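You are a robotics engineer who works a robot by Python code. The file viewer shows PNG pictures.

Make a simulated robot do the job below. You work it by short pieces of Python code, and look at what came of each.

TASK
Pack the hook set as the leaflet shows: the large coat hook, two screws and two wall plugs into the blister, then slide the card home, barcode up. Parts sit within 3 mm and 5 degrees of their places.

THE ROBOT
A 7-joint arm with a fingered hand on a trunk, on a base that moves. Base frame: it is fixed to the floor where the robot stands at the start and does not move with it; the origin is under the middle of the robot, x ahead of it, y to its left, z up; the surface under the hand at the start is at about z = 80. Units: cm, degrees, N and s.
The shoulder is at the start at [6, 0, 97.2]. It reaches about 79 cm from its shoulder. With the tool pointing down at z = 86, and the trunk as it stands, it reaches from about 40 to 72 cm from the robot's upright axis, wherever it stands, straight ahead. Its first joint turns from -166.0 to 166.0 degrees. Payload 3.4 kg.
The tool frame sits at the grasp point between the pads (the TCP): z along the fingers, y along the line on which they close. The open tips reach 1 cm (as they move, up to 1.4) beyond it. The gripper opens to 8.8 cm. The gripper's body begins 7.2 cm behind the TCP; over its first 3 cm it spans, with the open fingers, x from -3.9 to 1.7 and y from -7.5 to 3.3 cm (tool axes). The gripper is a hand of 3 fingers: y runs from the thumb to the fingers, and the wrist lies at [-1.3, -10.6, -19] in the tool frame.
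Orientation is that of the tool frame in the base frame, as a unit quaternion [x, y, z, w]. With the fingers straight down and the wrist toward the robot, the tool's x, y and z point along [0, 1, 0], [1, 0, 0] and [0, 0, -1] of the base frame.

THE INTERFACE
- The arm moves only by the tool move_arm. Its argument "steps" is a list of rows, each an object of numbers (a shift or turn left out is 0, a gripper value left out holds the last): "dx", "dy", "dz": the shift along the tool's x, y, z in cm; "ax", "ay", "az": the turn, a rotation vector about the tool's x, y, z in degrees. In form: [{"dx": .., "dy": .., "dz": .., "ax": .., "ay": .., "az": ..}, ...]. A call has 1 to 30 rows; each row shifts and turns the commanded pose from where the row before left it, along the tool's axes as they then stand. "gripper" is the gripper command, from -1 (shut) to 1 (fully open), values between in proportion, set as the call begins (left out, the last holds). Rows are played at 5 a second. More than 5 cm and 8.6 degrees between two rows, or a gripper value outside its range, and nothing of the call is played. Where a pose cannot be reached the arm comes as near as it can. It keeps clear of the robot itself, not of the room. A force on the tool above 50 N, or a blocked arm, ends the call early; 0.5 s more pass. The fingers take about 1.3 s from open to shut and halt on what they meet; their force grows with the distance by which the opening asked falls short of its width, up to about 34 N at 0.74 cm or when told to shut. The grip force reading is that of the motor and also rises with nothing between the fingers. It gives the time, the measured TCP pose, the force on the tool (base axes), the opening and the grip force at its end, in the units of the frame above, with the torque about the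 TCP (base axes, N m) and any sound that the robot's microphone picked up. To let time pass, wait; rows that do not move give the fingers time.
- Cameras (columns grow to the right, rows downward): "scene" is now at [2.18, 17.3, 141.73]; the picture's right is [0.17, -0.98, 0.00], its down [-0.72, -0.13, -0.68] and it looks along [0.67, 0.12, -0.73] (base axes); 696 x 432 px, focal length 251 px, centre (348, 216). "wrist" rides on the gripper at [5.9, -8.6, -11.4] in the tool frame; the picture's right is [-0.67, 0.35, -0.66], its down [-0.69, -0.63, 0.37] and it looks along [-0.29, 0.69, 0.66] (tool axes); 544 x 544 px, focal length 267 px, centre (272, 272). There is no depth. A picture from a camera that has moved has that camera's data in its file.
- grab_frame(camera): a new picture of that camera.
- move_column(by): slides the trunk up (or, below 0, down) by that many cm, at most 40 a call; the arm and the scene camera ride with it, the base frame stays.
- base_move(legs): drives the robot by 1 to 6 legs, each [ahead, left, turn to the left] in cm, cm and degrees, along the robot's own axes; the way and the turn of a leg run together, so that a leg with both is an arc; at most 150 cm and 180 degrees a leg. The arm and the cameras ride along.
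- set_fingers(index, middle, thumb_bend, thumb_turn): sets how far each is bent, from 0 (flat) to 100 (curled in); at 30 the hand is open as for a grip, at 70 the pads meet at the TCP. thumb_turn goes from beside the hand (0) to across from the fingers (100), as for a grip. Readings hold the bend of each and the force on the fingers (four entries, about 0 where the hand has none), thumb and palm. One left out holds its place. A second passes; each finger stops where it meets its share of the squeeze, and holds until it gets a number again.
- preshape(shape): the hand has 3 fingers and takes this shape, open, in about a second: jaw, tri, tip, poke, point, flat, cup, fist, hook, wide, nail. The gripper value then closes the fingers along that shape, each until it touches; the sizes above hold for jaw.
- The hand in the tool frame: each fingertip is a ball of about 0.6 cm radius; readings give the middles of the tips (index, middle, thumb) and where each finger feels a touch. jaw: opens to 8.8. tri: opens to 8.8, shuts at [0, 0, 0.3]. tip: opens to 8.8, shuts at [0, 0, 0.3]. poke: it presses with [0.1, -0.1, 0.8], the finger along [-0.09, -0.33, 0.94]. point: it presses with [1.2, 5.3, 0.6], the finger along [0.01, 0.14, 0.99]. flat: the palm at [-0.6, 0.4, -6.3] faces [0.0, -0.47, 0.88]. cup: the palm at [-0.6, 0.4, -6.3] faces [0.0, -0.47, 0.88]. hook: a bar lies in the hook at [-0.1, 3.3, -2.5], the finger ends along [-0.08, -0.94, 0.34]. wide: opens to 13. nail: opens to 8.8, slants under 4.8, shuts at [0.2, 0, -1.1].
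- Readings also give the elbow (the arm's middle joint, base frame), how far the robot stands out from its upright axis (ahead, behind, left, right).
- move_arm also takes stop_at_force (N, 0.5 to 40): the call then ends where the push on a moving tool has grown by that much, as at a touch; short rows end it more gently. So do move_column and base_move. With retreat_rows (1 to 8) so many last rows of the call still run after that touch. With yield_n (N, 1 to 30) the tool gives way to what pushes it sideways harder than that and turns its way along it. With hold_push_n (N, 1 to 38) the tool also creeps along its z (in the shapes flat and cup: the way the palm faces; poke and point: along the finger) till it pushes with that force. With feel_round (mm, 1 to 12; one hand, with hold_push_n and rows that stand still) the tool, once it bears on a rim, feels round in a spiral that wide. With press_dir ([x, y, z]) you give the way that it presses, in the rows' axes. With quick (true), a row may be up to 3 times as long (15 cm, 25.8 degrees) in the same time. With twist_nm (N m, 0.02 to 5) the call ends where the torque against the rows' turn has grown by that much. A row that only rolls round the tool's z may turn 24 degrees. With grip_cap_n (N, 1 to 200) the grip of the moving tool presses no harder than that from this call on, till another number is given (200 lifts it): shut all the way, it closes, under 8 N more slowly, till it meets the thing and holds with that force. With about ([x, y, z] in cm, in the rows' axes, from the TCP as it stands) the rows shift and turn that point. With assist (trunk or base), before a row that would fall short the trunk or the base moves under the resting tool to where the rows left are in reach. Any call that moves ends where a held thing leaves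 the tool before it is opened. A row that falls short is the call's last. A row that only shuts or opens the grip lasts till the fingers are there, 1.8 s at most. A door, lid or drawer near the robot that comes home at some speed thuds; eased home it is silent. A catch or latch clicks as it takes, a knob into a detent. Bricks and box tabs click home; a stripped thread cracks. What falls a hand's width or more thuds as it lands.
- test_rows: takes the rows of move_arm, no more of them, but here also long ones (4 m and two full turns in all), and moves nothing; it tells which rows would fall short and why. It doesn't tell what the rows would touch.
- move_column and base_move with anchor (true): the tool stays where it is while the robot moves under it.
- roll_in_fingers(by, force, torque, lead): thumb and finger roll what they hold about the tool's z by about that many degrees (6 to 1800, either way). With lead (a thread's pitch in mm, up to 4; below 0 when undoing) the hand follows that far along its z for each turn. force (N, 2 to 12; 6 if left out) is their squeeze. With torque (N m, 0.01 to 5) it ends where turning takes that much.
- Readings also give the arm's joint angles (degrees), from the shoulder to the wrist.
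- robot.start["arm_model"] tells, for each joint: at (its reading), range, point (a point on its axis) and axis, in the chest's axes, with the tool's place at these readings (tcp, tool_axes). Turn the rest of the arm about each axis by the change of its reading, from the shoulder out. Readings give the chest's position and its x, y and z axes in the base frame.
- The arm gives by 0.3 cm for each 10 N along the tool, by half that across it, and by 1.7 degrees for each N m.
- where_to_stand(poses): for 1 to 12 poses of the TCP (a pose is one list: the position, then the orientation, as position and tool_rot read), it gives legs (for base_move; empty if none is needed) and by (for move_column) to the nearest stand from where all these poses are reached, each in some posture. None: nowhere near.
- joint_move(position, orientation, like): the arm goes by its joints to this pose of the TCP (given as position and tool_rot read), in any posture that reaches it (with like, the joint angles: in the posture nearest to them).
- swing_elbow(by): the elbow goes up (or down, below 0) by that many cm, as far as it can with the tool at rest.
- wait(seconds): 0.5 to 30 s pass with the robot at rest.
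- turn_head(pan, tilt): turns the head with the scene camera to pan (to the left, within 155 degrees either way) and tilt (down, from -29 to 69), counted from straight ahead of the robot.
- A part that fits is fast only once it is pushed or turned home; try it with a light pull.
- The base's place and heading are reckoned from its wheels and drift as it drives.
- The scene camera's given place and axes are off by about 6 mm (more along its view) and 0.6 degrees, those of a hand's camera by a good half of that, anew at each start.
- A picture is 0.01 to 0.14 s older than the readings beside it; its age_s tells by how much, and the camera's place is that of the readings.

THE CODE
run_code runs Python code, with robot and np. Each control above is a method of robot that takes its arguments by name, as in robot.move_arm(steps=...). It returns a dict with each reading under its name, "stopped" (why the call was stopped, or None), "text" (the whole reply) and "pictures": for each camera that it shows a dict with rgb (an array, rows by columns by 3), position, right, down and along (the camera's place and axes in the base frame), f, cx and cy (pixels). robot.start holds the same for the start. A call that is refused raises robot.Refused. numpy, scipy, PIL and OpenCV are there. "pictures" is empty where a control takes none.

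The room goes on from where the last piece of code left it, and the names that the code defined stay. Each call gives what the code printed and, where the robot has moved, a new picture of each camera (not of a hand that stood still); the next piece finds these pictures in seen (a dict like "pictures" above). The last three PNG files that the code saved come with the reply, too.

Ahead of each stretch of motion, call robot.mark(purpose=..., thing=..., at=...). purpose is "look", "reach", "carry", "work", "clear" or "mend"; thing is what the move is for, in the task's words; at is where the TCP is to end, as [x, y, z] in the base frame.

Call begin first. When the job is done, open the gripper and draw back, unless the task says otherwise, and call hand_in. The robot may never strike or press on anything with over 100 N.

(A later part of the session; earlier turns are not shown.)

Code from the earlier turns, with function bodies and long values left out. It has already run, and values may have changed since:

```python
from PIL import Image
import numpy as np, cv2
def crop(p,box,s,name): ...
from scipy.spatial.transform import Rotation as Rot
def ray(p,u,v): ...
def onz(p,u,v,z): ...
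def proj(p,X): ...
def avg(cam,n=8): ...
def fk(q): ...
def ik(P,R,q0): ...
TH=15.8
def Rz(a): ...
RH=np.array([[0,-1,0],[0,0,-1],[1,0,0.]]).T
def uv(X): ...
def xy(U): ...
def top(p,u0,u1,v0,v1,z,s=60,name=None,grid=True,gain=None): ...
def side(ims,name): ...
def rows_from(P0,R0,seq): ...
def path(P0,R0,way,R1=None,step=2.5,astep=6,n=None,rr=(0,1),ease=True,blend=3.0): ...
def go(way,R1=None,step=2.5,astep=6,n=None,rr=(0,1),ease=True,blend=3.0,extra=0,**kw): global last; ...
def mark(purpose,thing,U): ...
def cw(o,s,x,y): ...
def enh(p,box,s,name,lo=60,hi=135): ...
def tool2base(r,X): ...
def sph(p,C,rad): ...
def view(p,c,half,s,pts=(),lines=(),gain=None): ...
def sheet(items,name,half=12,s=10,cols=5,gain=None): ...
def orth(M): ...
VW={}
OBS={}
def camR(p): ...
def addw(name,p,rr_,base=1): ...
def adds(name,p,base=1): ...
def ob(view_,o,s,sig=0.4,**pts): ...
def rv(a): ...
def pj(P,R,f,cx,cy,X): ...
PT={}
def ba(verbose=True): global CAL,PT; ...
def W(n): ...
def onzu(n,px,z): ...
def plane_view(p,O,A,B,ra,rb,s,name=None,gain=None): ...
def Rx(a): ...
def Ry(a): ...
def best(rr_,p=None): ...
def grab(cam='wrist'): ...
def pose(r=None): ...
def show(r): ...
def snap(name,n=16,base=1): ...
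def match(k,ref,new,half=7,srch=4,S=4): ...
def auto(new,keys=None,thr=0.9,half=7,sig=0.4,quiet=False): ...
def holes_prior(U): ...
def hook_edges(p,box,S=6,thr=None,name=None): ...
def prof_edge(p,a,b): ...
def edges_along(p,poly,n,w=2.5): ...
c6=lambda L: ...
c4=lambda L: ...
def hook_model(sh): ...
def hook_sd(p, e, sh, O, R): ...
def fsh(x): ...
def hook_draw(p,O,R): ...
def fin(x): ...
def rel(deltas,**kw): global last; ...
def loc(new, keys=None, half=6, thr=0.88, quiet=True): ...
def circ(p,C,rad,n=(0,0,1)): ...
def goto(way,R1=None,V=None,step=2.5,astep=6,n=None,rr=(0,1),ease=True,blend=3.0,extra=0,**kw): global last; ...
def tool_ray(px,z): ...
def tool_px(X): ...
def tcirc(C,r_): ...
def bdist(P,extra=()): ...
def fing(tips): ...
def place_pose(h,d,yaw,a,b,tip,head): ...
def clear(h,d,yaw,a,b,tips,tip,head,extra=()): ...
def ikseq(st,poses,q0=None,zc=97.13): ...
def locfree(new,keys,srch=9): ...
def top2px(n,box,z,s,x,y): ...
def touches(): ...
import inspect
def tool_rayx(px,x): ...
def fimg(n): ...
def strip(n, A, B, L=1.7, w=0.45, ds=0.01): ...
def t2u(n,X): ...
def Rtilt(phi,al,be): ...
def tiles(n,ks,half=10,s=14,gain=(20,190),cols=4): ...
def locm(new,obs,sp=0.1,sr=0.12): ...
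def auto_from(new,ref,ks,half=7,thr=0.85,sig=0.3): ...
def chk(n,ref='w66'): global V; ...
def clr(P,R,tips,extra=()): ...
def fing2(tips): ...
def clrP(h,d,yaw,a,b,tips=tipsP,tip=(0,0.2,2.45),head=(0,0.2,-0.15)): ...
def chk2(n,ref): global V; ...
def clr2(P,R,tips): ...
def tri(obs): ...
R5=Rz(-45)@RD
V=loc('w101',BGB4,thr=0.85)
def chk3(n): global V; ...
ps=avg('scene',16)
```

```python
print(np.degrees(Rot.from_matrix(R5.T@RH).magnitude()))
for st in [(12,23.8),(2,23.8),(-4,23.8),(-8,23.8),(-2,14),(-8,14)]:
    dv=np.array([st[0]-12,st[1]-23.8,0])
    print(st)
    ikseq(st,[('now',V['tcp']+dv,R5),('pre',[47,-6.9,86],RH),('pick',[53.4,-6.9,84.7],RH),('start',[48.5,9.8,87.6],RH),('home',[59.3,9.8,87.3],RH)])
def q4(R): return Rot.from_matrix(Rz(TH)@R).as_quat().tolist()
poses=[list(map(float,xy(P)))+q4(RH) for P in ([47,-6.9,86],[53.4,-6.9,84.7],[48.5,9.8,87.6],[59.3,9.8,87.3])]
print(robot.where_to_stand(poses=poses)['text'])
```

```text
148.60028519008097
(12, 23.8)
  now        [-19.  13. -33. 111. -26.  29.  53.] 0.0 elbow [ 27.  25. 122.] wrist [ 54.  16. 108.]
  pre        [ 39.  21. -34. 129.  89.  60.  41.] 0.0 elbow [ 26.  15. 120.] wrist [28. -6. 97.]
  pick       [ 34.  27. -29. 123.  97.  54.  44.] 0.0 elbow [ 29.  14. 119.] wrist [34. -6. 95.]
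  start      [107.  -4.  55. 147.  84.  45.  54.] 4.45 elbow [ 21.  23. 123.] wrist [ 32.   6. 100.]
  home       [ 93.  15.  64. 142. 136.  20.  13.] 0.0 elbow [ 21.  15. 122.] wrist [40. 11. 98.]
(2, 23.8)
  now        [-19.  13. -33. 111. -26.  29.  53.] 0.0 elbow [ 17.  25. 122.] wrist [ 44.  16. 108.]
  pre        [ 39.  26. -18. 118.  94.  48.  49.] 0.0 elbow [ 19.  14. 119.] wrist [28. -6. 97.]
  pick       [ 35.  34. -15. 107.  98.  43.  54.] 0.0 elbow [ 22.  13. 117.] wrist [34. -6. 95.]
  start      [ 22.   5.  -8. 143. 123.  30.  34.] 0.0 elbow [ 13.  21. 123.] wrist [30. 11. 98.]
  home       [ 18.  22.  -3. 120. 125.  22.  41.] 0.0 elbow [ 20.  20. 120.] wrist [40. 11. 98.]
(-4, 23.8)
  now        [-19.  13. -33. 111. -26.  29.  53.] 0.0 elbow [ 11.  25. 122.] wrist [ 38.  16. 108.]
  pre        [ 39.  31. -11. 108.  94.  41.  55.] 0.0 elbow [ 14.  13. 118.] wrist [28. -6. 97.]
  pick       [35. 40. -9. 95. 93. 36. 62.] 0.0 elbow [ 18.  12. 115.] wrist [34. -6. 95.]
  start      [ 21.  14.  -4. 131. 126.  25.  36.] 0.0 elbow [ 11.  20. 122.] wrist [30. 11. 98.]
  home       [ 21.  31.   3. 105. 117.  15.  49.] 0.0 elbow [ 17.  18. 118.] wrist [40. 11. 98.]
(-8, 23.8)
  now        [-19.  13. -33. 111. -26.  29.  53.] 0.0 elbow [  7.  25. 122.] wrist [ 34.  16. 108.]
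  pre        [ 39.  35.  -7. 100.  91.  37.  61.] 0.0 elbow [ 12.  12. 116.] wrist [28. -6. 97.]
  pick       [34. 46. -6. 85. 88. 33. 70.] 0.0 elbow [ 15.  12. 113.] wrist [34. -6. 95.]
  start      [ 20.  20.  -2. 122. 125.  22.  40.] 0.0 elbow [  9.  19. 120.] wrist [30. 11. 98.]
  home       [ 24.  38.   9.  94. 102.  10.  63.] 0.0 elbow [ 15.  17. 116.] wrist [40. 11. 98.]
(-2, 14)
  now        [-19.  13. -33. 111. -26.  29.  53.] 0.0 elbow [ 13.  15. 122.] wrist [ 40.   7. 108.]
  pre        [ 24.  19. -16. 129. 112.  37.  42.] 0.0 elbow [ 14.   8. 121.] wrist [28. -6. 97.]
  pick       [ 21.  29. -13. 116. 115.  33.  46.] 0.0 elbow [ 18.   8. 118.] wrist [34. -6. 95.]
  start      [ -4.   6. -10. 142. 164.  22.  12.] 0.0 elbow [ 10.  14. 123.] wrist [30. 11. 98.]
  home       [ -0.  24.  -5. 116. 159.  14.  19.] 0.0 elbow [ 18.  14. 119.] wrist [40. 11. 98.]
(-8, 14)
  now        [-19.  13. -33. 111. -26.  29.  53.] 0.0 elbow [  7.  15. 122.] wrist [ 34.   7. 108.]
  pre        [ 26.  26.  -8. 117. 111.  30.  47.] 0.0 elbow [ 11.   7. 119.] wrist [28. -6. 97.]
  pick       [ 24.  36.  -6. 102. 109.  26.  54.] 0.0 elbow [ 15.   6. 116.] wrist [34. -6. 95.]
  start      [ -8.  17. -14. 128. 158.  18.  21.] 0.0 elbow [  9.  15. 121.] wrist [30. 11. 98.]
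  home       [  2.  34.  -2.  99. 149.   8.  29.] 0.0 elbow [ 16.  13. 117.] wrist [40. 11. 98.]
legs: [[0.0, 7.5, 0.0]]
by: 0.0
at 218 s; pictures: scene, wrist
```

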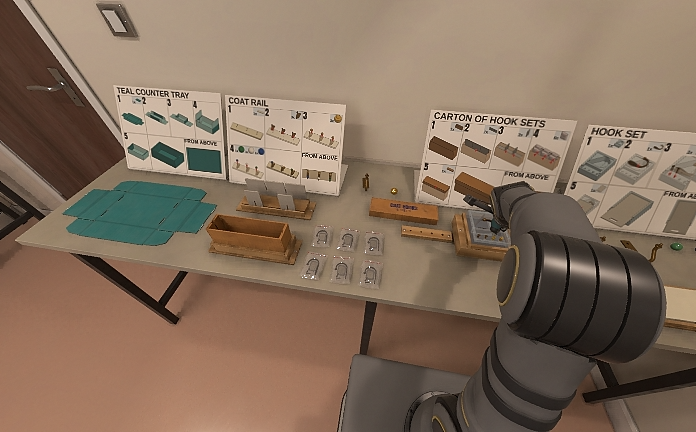

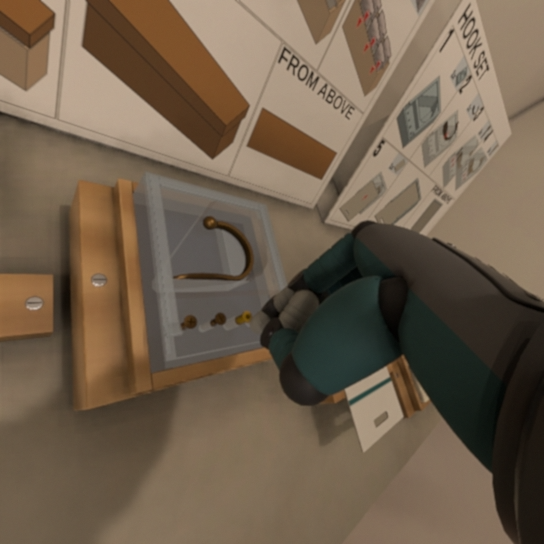

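```python
mark('reach','card',[53.4,-6.9,84.7])
last=robot.base_move(legs=[[-14,0,0]]);show(last);print(last['robot x, y, heading'])
last=robot.preshape(shape='tri');show(last)
snap('w105',16)
V=loc('w105',['red','d1','d2','d3','d4','cr','d5','hoSR','hoFR','jigSL','jigFL','bkSL','jigSR','o1','o2','hoSL'],thr=0.8,half=8)
KQ=dict(idx=([0.7,1.6,0.3],.7),th=([0,-1.6,0.3],.7),pip=([0.7,3.0,-2.4],1.0),pipm=([-1.2,3.0,-2.4],1.0),mcp=([0.5,2.6,-6],1.2),body=([-3,2.3,-8],1.2),tm=([0,-4.5,-4.5],1.4),cam=([6.3,-8.9,-11.9],2.5),wr=([-1.3,-10.6,-19],5.5))
Pp=np.array([48.0,-6.9,85.2])
seq=path(V['tcp'],V['Rt'],[[46.5,0,88.5],Pp],RH,astep=6.3,rr=(0,0.95),blend=6)
for P,R in seq[::3]+seq[-1:]: print(P.round(1),{k:((P+R@np.array(x))-[0,0,r_]).round(0).tolist() for k,(x,r_) in KQ.items() if k in('pip','body','tm','cam','wr')})
rows=rows_from(V['tcp'],V['Rt'],seq);print(len(rows),max(np.linalg.norm([r['ax'],r['ay'],r['az']]) for r in rows))
print(robot.test_rows(steps=rows)['text'])
```

```text
t 219.2 uvz [48.38  9.79 89.28] rot vs down [  0.3   0.2 -45.2] F [-0.6  0.4 -0.4] T [0.02, 0.01, -0.03] gap 0.01 grip 0.1 stopped None
  tips [[0.15, 0.09, 0.34], [-0.71, -0.33, -3.95], [0.49, -0.18, -3.47]] ff [0.0, 0.1, 0.0, 0.1, 0.0, 0.0] q [-17.8, 13.4, -32.8, 110.7, -24.9, 28.6, 51.9] chest z 97.07
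[-8.03, 22.39, 15.8]
t 220.1 uvz [48.22  9.84 89.31] rot vs down [  0.3   0.2 -45.2] F [0.6 0.4 1.1] T [0.01, 0.01, 0.0] gap 7.91 grip 0.1 stopped None
  tips [[0.53, 4.33, 0.43], [-0.8, 4.19, 0.42], [0.0, -4.78, 0.2]] ff [0.1, 0.1, 0.0, 0.0, 0.0, 0.0] q [-17.9, 13.3, -32.8, 110.8, -24.9, 28.6, 51.9] chest z 97.07
w105 tcp [48.43  9.74 89.47] n 1 cost 4.6 corr [ 0.23 -0.04  0.17  0.01 -0.04 -0.04]
[48.4  9.3 89.4] {'pip': [51.0, 7.0, 91.0], 'body': [48.0, 5.0, 96.0], 'tm': [45.0, 12.0, 93.0], 'cam': [47.0, 20.0, 99.0], 'wr': [40.0, 15.0, 103.0]}
[48.   7.7 89.3] {'pip': [50.0, 5.0, 90.0], 'body': [46.0, 3.0, 95.0], 'tm': [45.0, 11.0, 93.0], 'cam': [47.0, 16.0, 101.0], 'wr': [39.0, 12.0, 103.0]}
[47.6  5.6 89.1] {'pip': [49.0, 2.0, 90.0], 'body': [44.0, -0.0, 93.0], 'tm': [45.0, 8.0, 93.0], 'cam': [47.0, 11.0, 102.0], 'wr': [38.0, 8.0, 103.0]}
[47.2  3.2 88.8] {'pip': [47.0, -1.0, 88.0], 'body': [41.0, -2.0, 91.0], 'tm': [44.0, 5.0, 93.0], 'cam': [46.0, 5.0, 102.0], 'wr': [35.0, 3.0, 102.0]}
[46.9  0.7 88.3] {'pip': [46.0, -3.0, 87.0], 'body': [39.0, -4.0, 88.0], 'tm': [44.0, 2.0, 92.0], 'cam': [43.0, -2.0, 101.0], 'wr': [33.0, -1.0, 99.0]}
[47.  -1.7 87.6] {'pip': [45.0, -5.0, 85.0], 'body': [38.0, -4.0, 86.0], 'tm': [43.0, -1.0, 91.0], 'cam': [41.0, -7.0, 99.0], 'wr': [31.0, -3.0, 97.0]}
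[47.3 -3.8 86.7] {'pip': [45.0, -6.0, 83.0], 'body': [39.0, -4.0, 84.0], 'tm': [43.0, -4.0, 90.0], 'cam': [38.0, -10.0, 96.0], 'wr': [30.0, -4.0, 94.0]}
[47.7 -5.6 85.8] {'pip': [45.0, -7.0, 82.0], 'body': [39.0, -3.0, 82.0], 'tm': [43.0, -6.0, 89.0], 'cam': [36.0, -12.0, 93.0], 'wr': [29.0, -5.0, 91.0]}
[48.  -6.9 85.2] {'pip': [46.0, -8.0, 81.0], 'body': [40.0, -4.0, 82.0], 'tm': [44.0, -7.0, 88.0], 'cam': [36.0, -13.0, 92.0], 'wr': [29.0, -6.0, 90.0]}
[48.  -6.9 85.2] {'pip': [46.0, -8.0, 81.0], 'body': [40.0, -4.0, 82.0], 'tm': [44.0, -7.0, 88.0], 'cam': [36.0, -13.0, 92.0], 'wr': [29.0, -6.0, 90.0]}
25 7.643107570703324
every row is in reach
fingertips at the last pose, as now bent (base frame): [[48.4, 5.8, 80.1], [48.0, 7.3, 80.2], [48.1, 6.4, 90.1]]
at 220 s; pictures: scene, wrist
```

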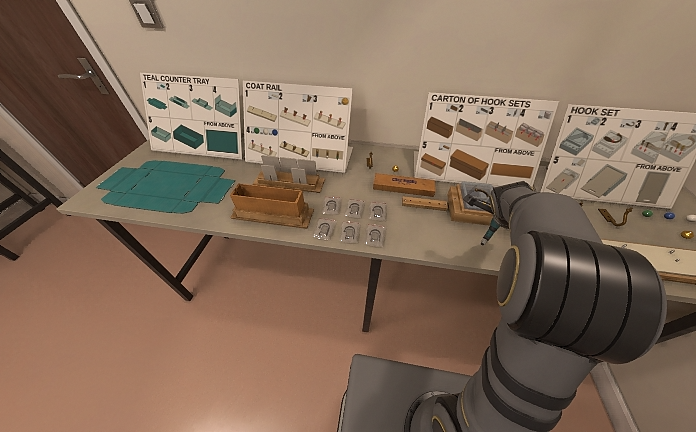

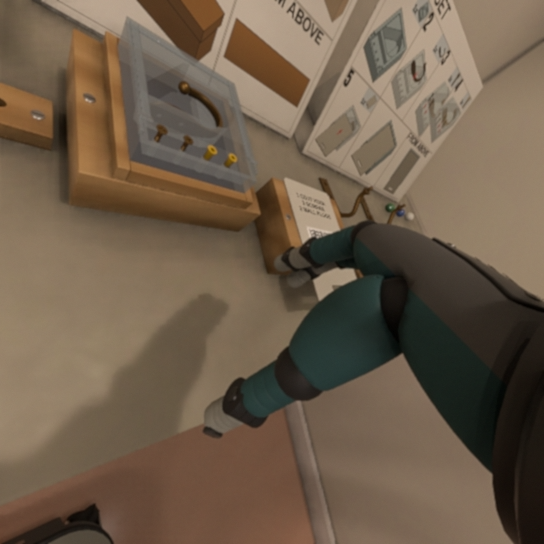

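```python
snap('w105',16)
PT['s1h']=np.array([63.2,12.70,86.75]);PT['p1h']=np.array([63.21,8.73,86.73]);PT['p2h']=np.array([63.22,6.73,86.73]);PT['s2h']=np.array([63.22,10.75,86.75])
for k in ('s1h','s2h','p1h','p2h'): OBS.setdefault(k,{})
tiles('w105',['jigSL','hoSR','hoFR','bkSL','s1h','s2h','p1h','p2h','cFL','jigSR','blFR','jigFL']).save('a.png')
```

```text
at 220 s; pictures: a.png
```

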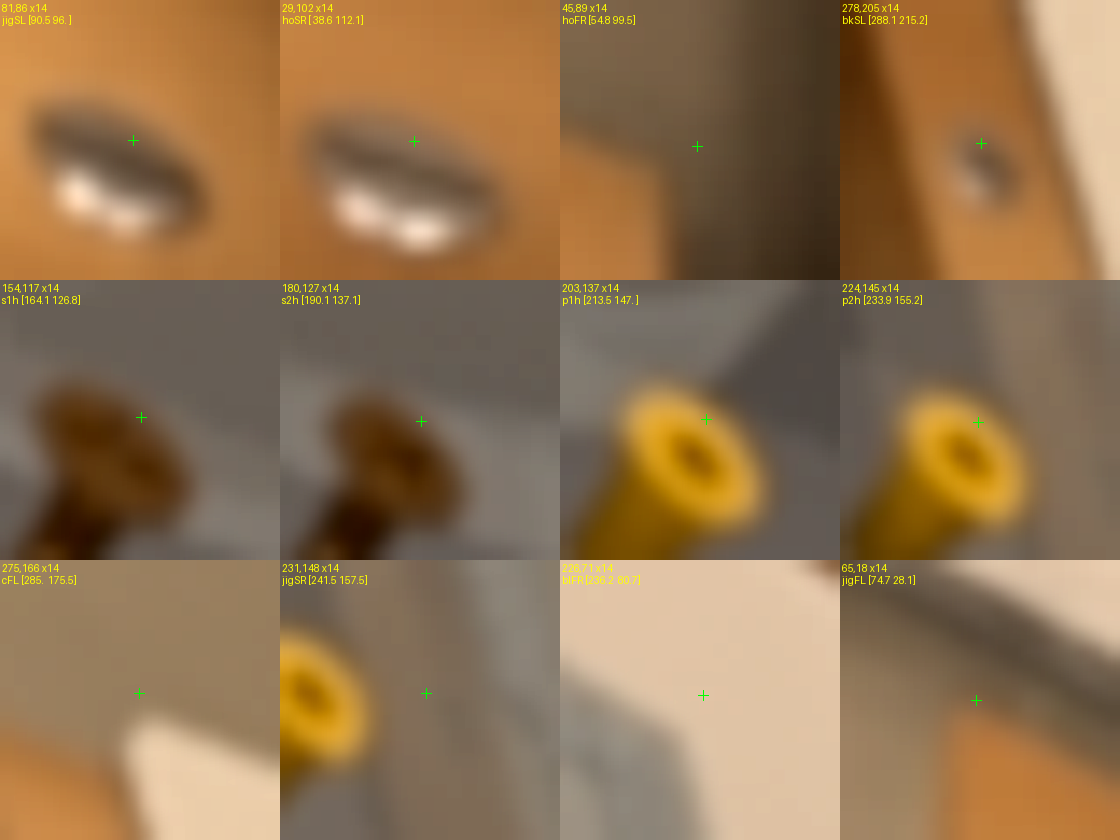

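```python
o105=dict(jigSL=(89.4,98.0,.5),hoSR=(37.7,114.7,.5),bkSL=(288.4,217.1,.7),s1h=(162.0,129.5,.7),s2h=(188.2,140.1,.7),p1h=(212.4,149.6,.5),p2h=(232.9,157.6,.5))
V=locm('w105',o105,sp=0.3,sr=0.15)
for k,v in o105.items(): OBS[k]['w105']=v
print(V['tcp']-pose()[0])
RK=Ry(6)@RH;print(RK.round(2))
Pp=np.array([47.8,-6.85,85.0])
r=goto([[46.3,0,88.8],Pp],RK,V=V,astep=6.2,rr=(0,0.95),blend=6,gripper=-0.52,grip_cap_n=8)
snap('w106',20)
p=W('w106');ks=['bkSL','bkSR','cFL','cFR','cNL','cNR','jigSR','p2h','p1h','s2h','s1h','blFR','blFL','jigSL']
view(p,(272,272),272,2,pts=proj(p,np.array([xy(PT[k]) for k in ks]))).save('a.png')
```

```text
w105 tcp [48.39  9.76 89.43] cost 3.3 corr [ 0.19 -0.03  0.13  0.01  0.03  0.07] {'jigSL': [0.1, -0.6], 'hoSR': [0.3, -0.0], 'bkSL': [1.0, -0.0], 's1h': [-0.9, 0.0], 's2h': [-0.7, 0.4], 'p1h': [0.0, 0.2], 'p2h': [0.0, 0.2]}
[ 0.17113123 -0.0814396   0.12513288]
[[ 0.   -0.1   0.99]
 [-1.    0.    0.  ]
 [ 0.   -0.99 -0.1 ]]
t 225.9 uvz [47.77 -6.83 84.99] rot vs down [ 120.3    0.3 -133.6] F [ 0.4  0.5 -0.7] T [-0.03, -0.02, -0.01] gap 2.09 grip 0.1 stopped None
  tips [[0.61, 1.66, 0.29], [-0.79, 1.62, 0.34], [0.0, -1.65, 0.22]] ff [0.1, 0.1, 0.1, 0.0, 0.1, 0.1] q [33.5, 30.6, -17.8, 108.3, 86.4, 40.8, 63.3] chest z 97.02
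at 226 s; pictures: scene, wrist, a.png
```

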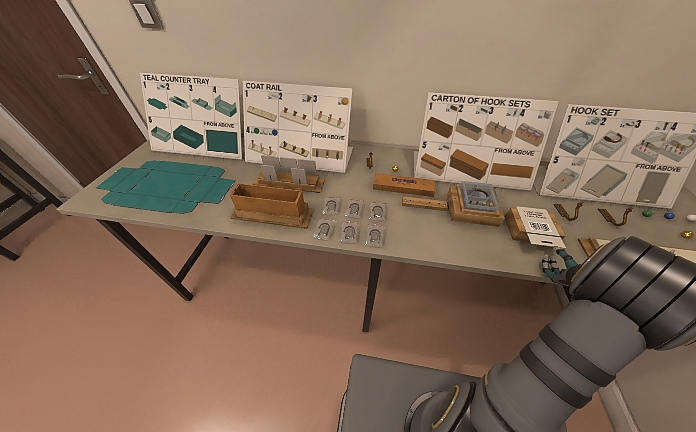

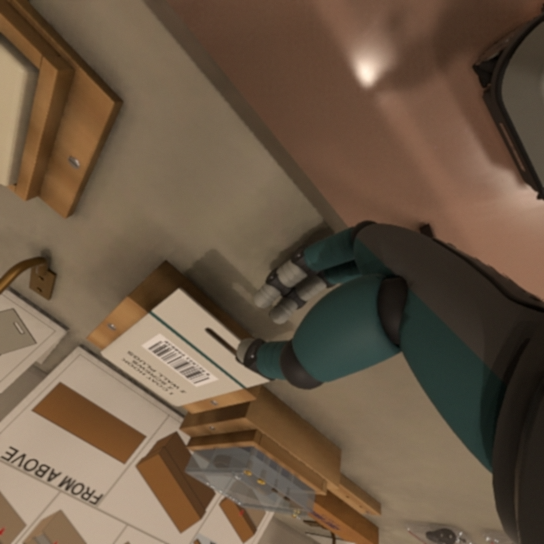

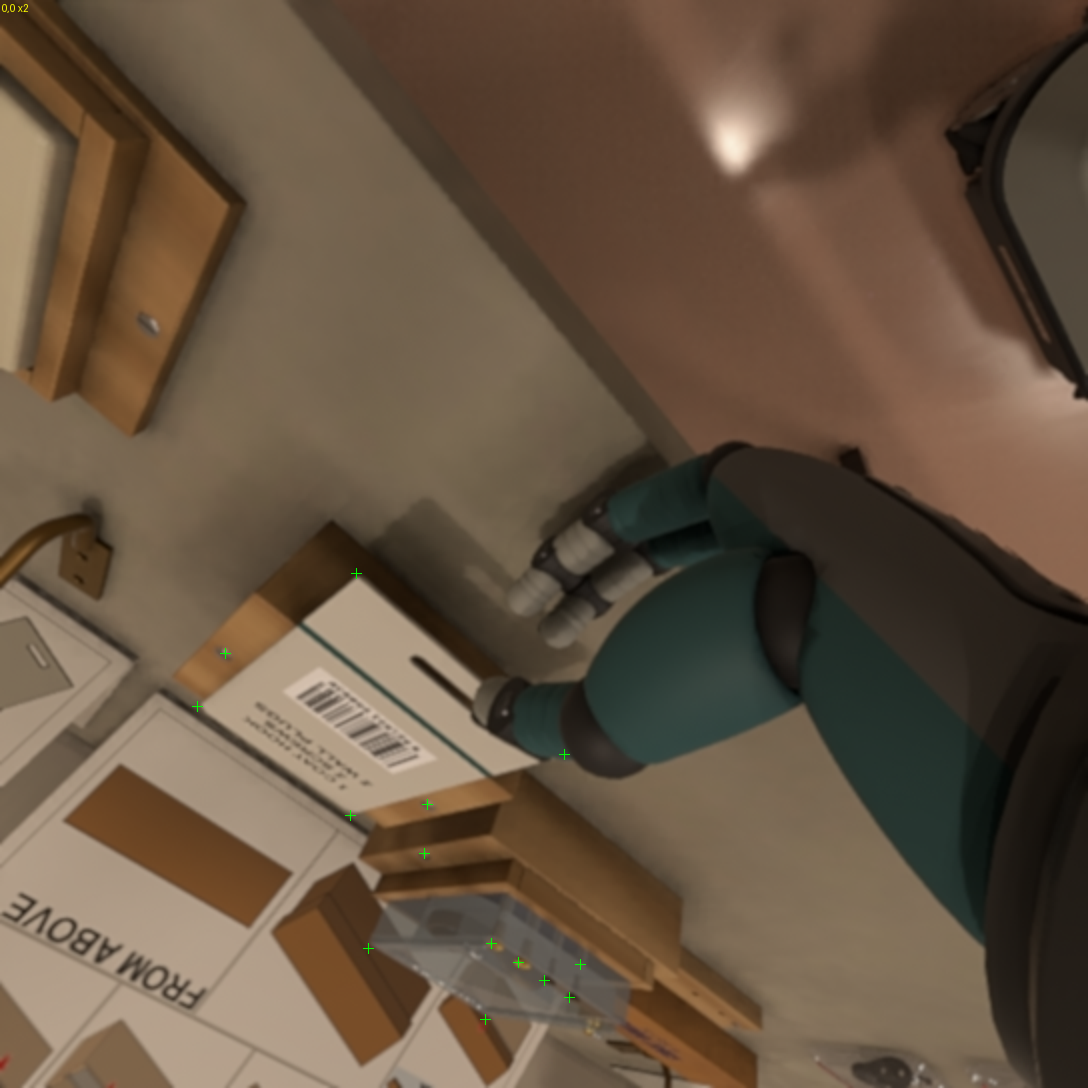

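```python
tiles('w106',['bkSL','bkSR','cFL','cFR','cNL','cNR','jigSR','p2h','p1h','s2h','blFR','jigSL'],gain=(20,210)).save('a.png')
im=Image.new('RGB',(1120,1120))
for i,n in enumerate(('w88','w100','w105','w62')):
    im.paste(tiles(n,['bkSL','cFL','cNL','cNR'],gain=(20,210)),(0,280*i))
im.save('b.png')
```

```text
at 226 s; pictures: a.png, b.png
```

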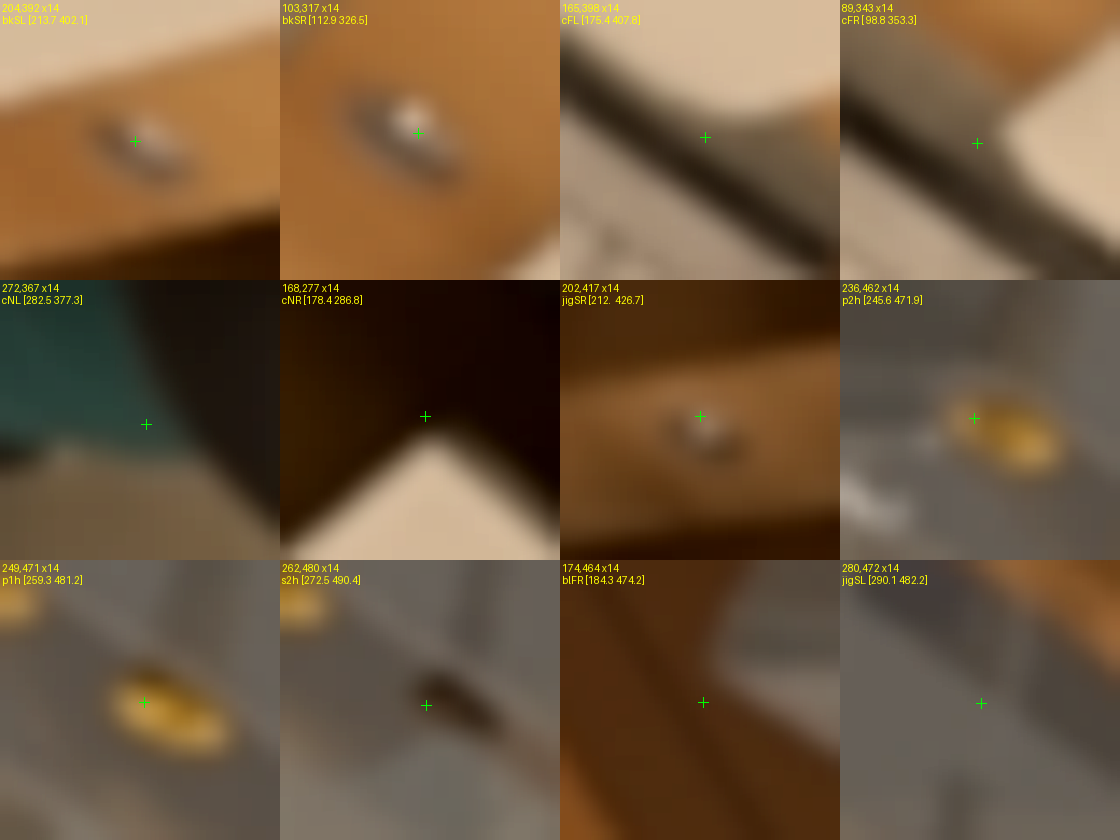

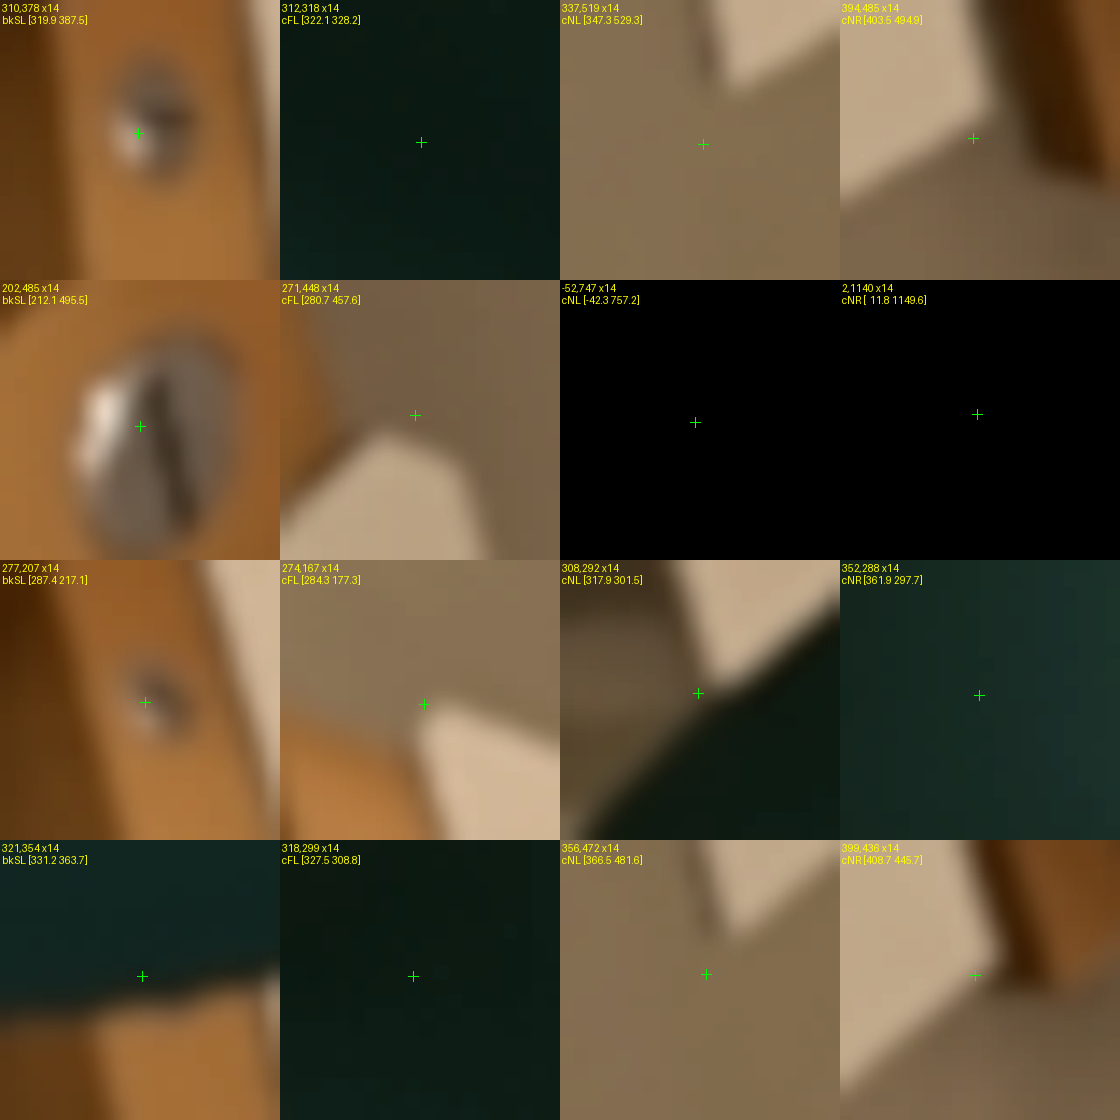

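```python
X,e=tri(dict(w88=(320.9,386.9),w100=(213.2,496.8),w105=(288.4,217.1)));print('bkSL',X.round(2),e);PT['bkSL']=X
X,e=tri(dict(w88=(349.2,526.1),w105=(319.3,301.6),w62=(368.4,479.5)));print('cNL',X.round(2),e);PT['cNL']=X
o106=dict(jigSR=(212.4,427.9,.7),p2h=(247.9,473.2,.6),p1h=(261.1,482.3,.6),s2h=(274.7,490.4,.8),bkSL=(214.1,402.7,.5),bkSR=(111.6,326.6,1.5))
V=locm('w106',o106,sp=0.25,sr=0.15);print(V['tcp']-pose()[0])
X,e=tri(dict(w88=(405.1,492.7),w62=(410.8,444.4),w106=(178.7,287.7)));print('cNR',X.round(2),e);PT['cNR']=X
top(W('w106'),49,67.5,-14,1,84.72,s=55,name='a.png',gain=(0,220))
top(W('w88'),49,67.5,-14,1,84.72,s=55,name='b.png',gain=(0,220))
```

```text
bkSL [60.28 -1.39 84.53] {'w88': [-0.0, -0.2], 'w100': [-0.1, -0.5], 'w105': [0.2, 0.2]}
cNL [50.67 -2.66 84.54] {'w88': [-0.2, -0.6], 'w105': [-0.3, 0.1], 'w62': [0.6, 0.3]}
w106 tcp [48.01 -6.87 84.91] cost 3.4 corr [ 0.25  0.03 -0.08  0.06  0.04 -0.03] {'jigSR': [-0.9, 0.3], 'p2h': [0.6, 0.1], 'p1h': [-0.1, -0.1], 's2h': [0.3, -1.2], 'bkSL': [0.1, 0.1], 'bkSR': [-2.0, -0.3]}
[ 0.24800425 -0.04089952 -0.08490782]
cNR [ 50.87 -11.45  84.77] {'w88': [-0.1, -0.8], 'w62': [0.8, -0.0], 'w106': [1.9, -0.6]}
at 226 s; pictures: a.png, b.png
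```

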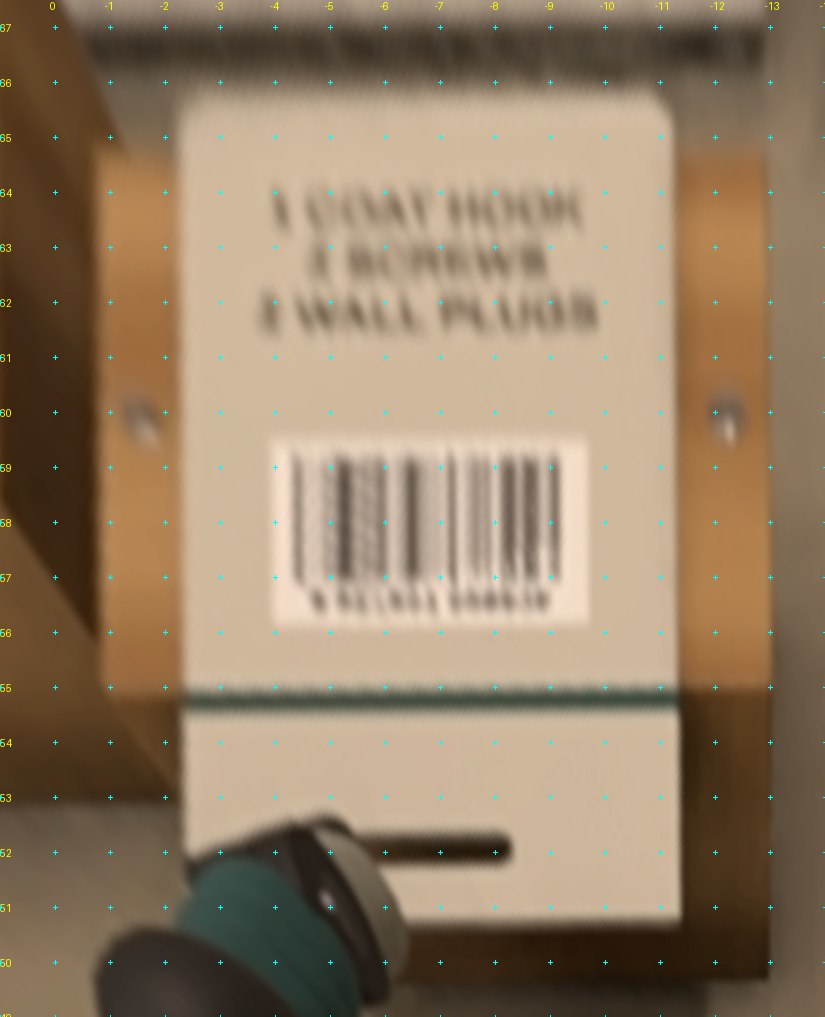

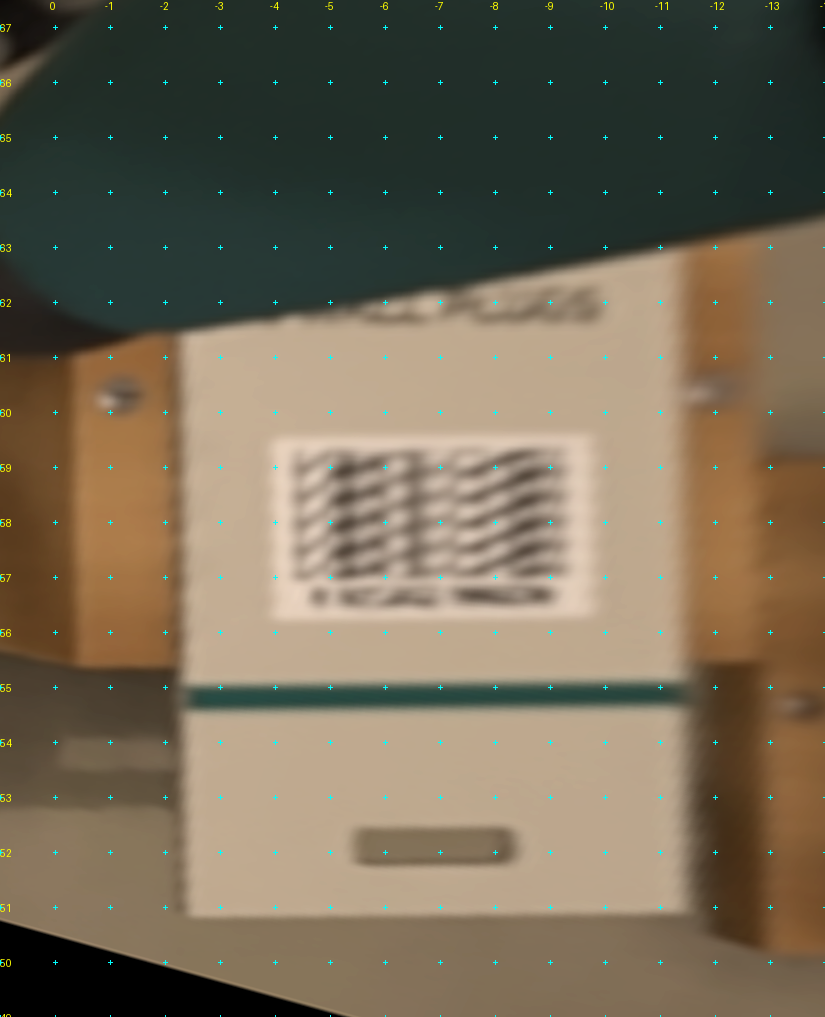

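```python
Pg=np.array([53.15,-6.87,84.67])
r=goto([[50,-6.87,84.7],Pg],RK,V=V,step=0.9,blend=1,stop_at_force=2.5)
snap('w107',16)
for k,v in o106.items(): OBS[k]['w106']=v
o=auto_from('w107','w106',list(o106),half=8,thr=0.8,sig=0.5);V=locm('w107',o,sp=0.25,sr=0.15)
top(W('w107'),49,67.5,-14,1,84.72,s=55,name='a.png',gain=(0,220))
```

```text
t 228.4 uvz [52.91 -6.8  84.86] rot vs down [-1.203e+02  1.000e-01  1.336e+02] F [-0.5  0.2  0. ] T [-0.02, -0.02, -0.03] gap 2.09 grip 0.0 stopped None
  tips [[0.61, 1.66, 0.29], [-0.79, 1.62, 0.34], [0.0, -1.65, 0.22]] ff [0.1, 0.1, 0.0, 0.0, 0.0, 0.0] q [30.3, 36.5, -16.2, 98.6, 85.0, 37.6, 71.0] chest z 97.02
w107 tcp [53.14 -6.74 84.66] cost 6.3 corr [ 0.21  0.12 -0.2   0.17  0.08 -0.04] {'jigSR': [-0.5, 0.5], 'p2h': [0.8, 0.3], 'p1h': [-0.3, -0.2], 's2h': [0.2, -1.6], 'bkSL': [0.3, 0.1], 'bkSR': [-0.3, -0.0]}
at 228 s; pictures: scene, wrist, a.png
```

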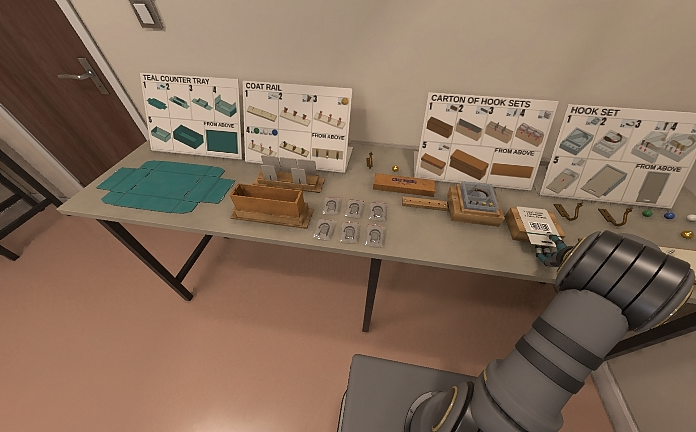

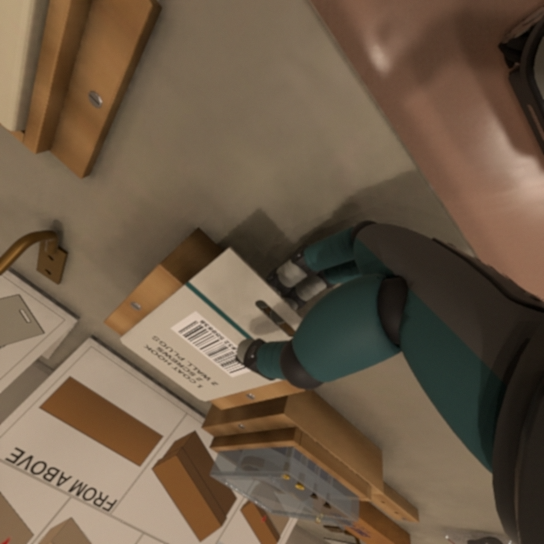

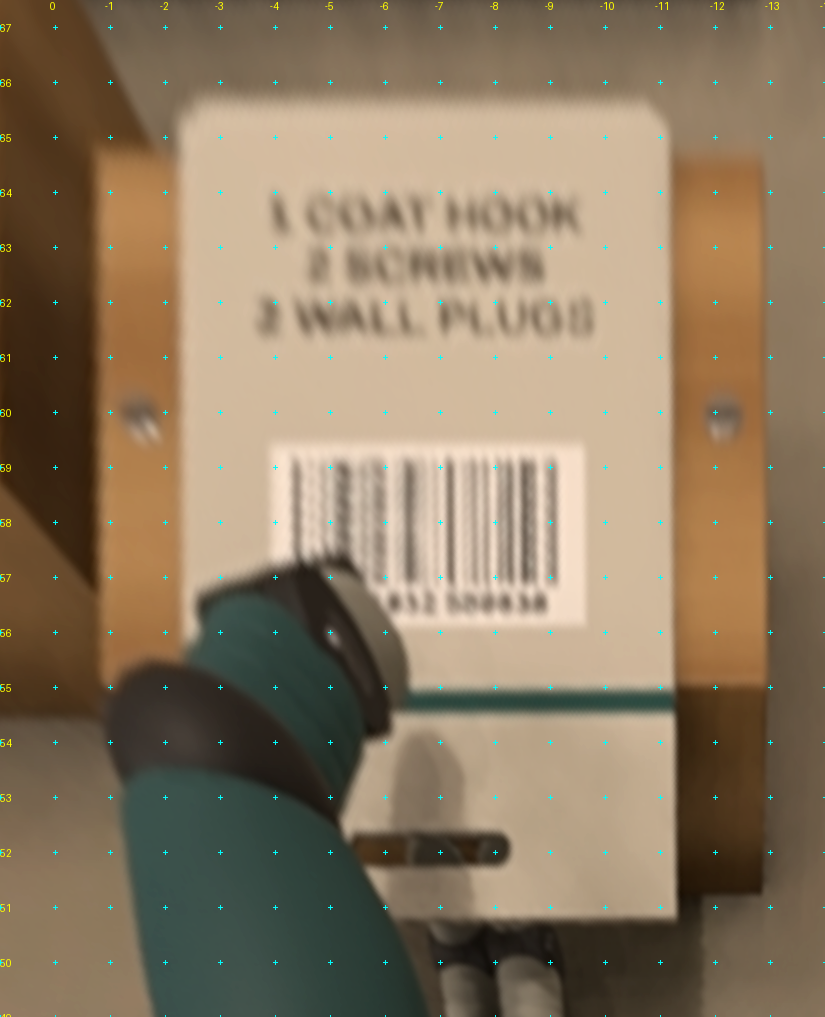

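```python
last=robot.move_arm(steps=[dict(dx=0.0)]*3,gripper=-1,grip_cap_n=8);show(last);print(last['bend'])
snap('w108',12)
top(W('w107'),49,67.5,-14,1,84.72,s=40,name='a.png',gain=(0,220))
p=dict(W('w107'));p['rgb']=W('w108')['rgb']
top(p,49,67.5,-14,1,84.72,s=40,name='b.png',gain=(0,220))
```

```text
t 230.2 uvz [52.87 -6.82 84.86] rot vs down [-120.5    0.2  133.6] F [0.4 0.1 0.8] T [0.01, 0.01, 0.01] gap 0.0 grip 7.8 stopped None
  tips [[0.69, 0.46, 0.25], [-0.57, 0.55, 0.36], [0.02, -0.52, 0.22]] ff [2.8, 4.8, 0.0, 0.1, 7.9, 0.1] q [30.4, 36.5, -16.2, 98.7, 85.0, 37.6, 70.9] chest z 97.02
  >> mean force: [0.14, -0.01, 0.18]
  >> touch: [[0.65, 0.13, 0.35], [-0.53, 0.05, 0.23], [0.02, 0.03, 0.35]]
[70.0, 70.0, 70.0, 100.0]
at 230 s; pictures: scene, wrist, a.png, b.png
```

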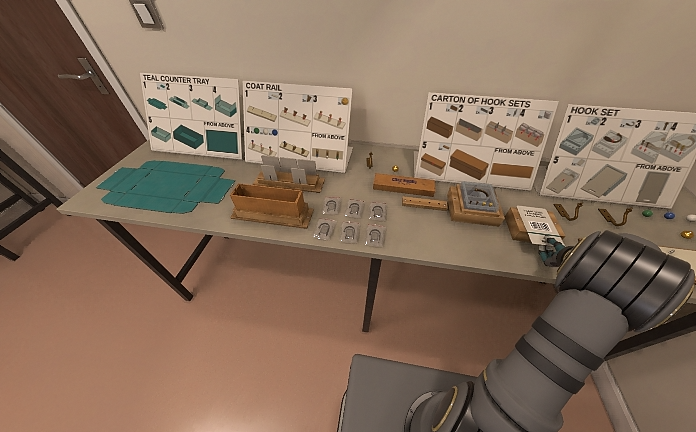

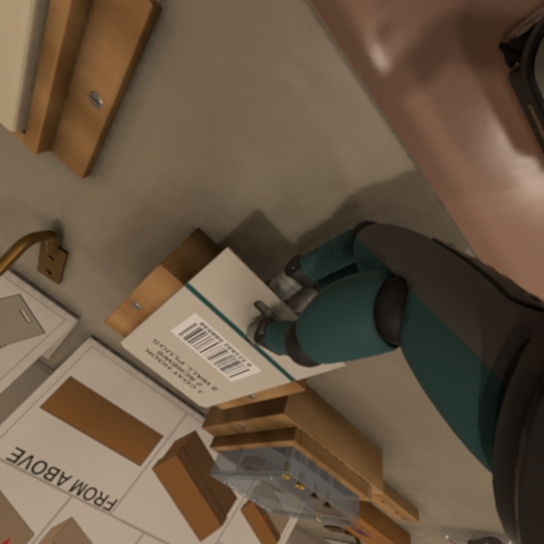

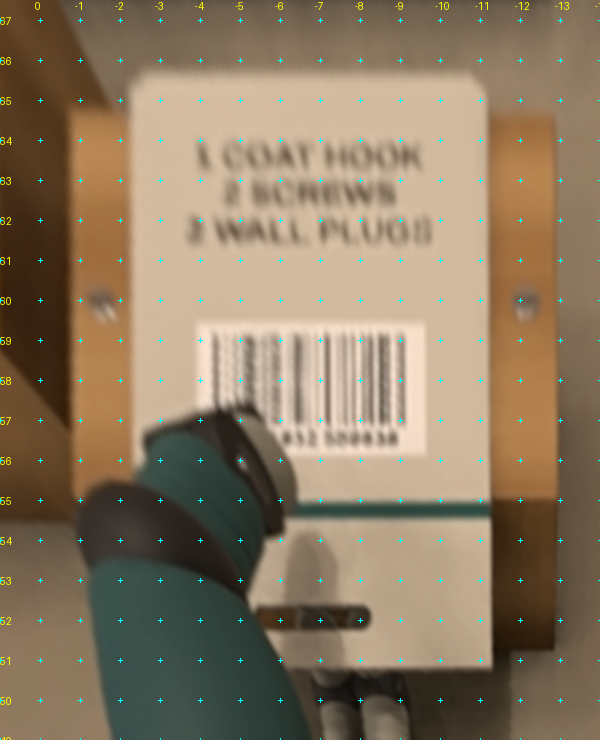

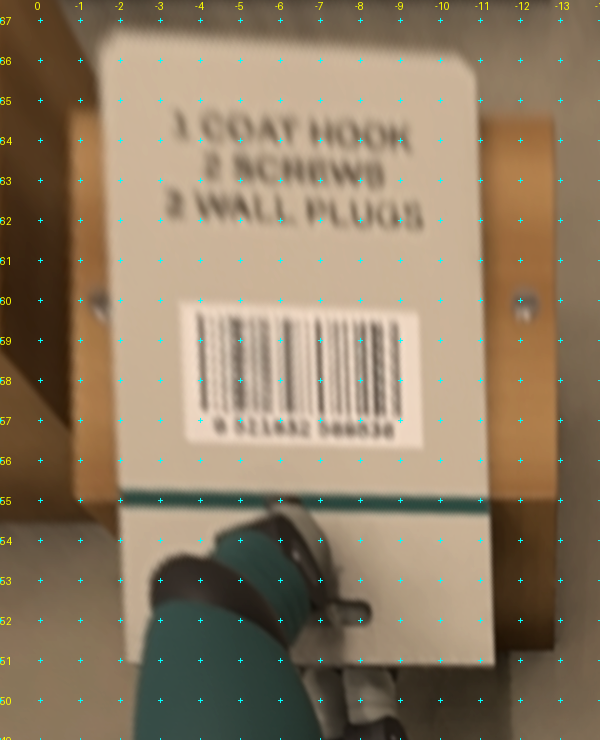

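```python
print(pose())
print({k:np.round(v,2) for k,v in PT.items()})
```

```text
(array([52.87003204, -6.81969232, 84.86094063]), array([[-2.63435540e-03, -1.02589480e-01,  9.94720292e-01],
       [-9.99996524e-01,  3.80661699e-04, -2.60906948e-03],
       [-1.10988835e-04, -9.94723707e-01, -1.02590126e-01]]))
{'lidNL': array([71.03, 43.97, 82.7 ]), 'lidFL': array([77.52, 43.96, 82.64]), 'lidNLb': array([71.08, 44.01, 80.22]), 'lidNR': array([70.58, 22.31, 82.61]), 'lidFR': array([76.94, 22.07, 82.65]), 'hoFL': array([67.72, 33.26, 81.48]), 'hoNL': array([64.33, 33.23, 81.44]), 'hoSL': array([66.01, 32.47, 81.43]), 's1': array([66.07, 30.56, 82.74]), 's2': array([66.11, 27.4 , 82.75]), 's1b': array([66.06, 30.53, 81.49]), 's2b': array([66.1 , 27.34, 81.49]), 'p1': array([66.11, 24.15, 82.84]), 'p1b': array([66.08, 24.15, 81.59]), 'red': array([82.97, 23.23, 85.98]), 'd1': array([82.12, 27.6 , 84.53]), 'd2': array([80.84, 19.76, 82.2 ]), 'd3': array([84.61, 26.68, 88.9 ]), 'd4': array([83.3 , 18.71, 86.45]), 'cr': array([80.2 , 18.13, 81.23]), 'd5': array([82.82, 17.1 , 85.71]), 'lidNRb': array([70.55, 22.2 , 80.2 ]), 'p2': array([66.13, 20.96, 82.83]), 'hoSR': array([66.1 , 19.11, 81.43]), 'hoFR': array([67.81, 18.23, 81.45]), 'jigSL': array([66.64, 16.46, 83.95]), 'h1': array([63.12, 12.73, 85.88]), 'h2': array([63.14, 10.77, 85.88]), 'h3': array([63.16,  8.78, 85.88]), 'h4': array([63.17,  6.8 , 85.88]), 'blFL': array([71.87, 14.61, 87.73]), 'blFR': array([71.93,  5.16, 87.73]), 'jigSR': array([66.65,  3.09, 83.95]), 'bkSL': array([60.28, -1.39, 84.53]), 'jigFL': array([73.33, 17.25, 83.73]), 'ball': array([55.01, 28.33, 80.81]), 'bkSR': array([ 60.25, -12.13,  84.5 ]), 'cFL': array([65.48, -2.22, 84.89]), 'cFR': array([ 65.92, -11.18,  84.68]), 'cNL': array([50.67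, -2.66, 84.54]), 'cNR': array([ 50.87, -11.45,  84.77]), 'kh1': array([50.54, 31.15, 81.36]), 'kh2': array([50.44, 29.36, 81.22]), 'o1': array([66.05, 30.56, 81.44]), 'o2': array([66.08, 27.36, 81.45]), 's1h': array([63.2 , 12.7 , 86.75]), 'p1h': array([63.21,  8.73, 86.73]), 'p2h': array([63.22,  6.73, 86.73]), 's2h': array([63.22, 10.75, 86.75])}
at 230 s; pictures: none, as the robot has not moved
```

```python
Image.fromarray(W('w107')['rgb']).resize((1088,1088),Image.BICUBIC).save('/tmp/a.png')
Image.fromarray(W('w108')['rgb']).resize((1088,1088),Image.BICUBIC).save('/tmp/b.png')
sc=avg('scene',8)
Image.fromarray(sc['rgb']).resize((1392,864),Image.BICUBIC).save('/tmp/c.png')
print(sc['position'],sc['along'])
```

```text
[-10.87  39.61 141.73] [ 0.6132  0.2973 -0.7318]
at 230 s; pictures: a.png, b.png, c.png
```

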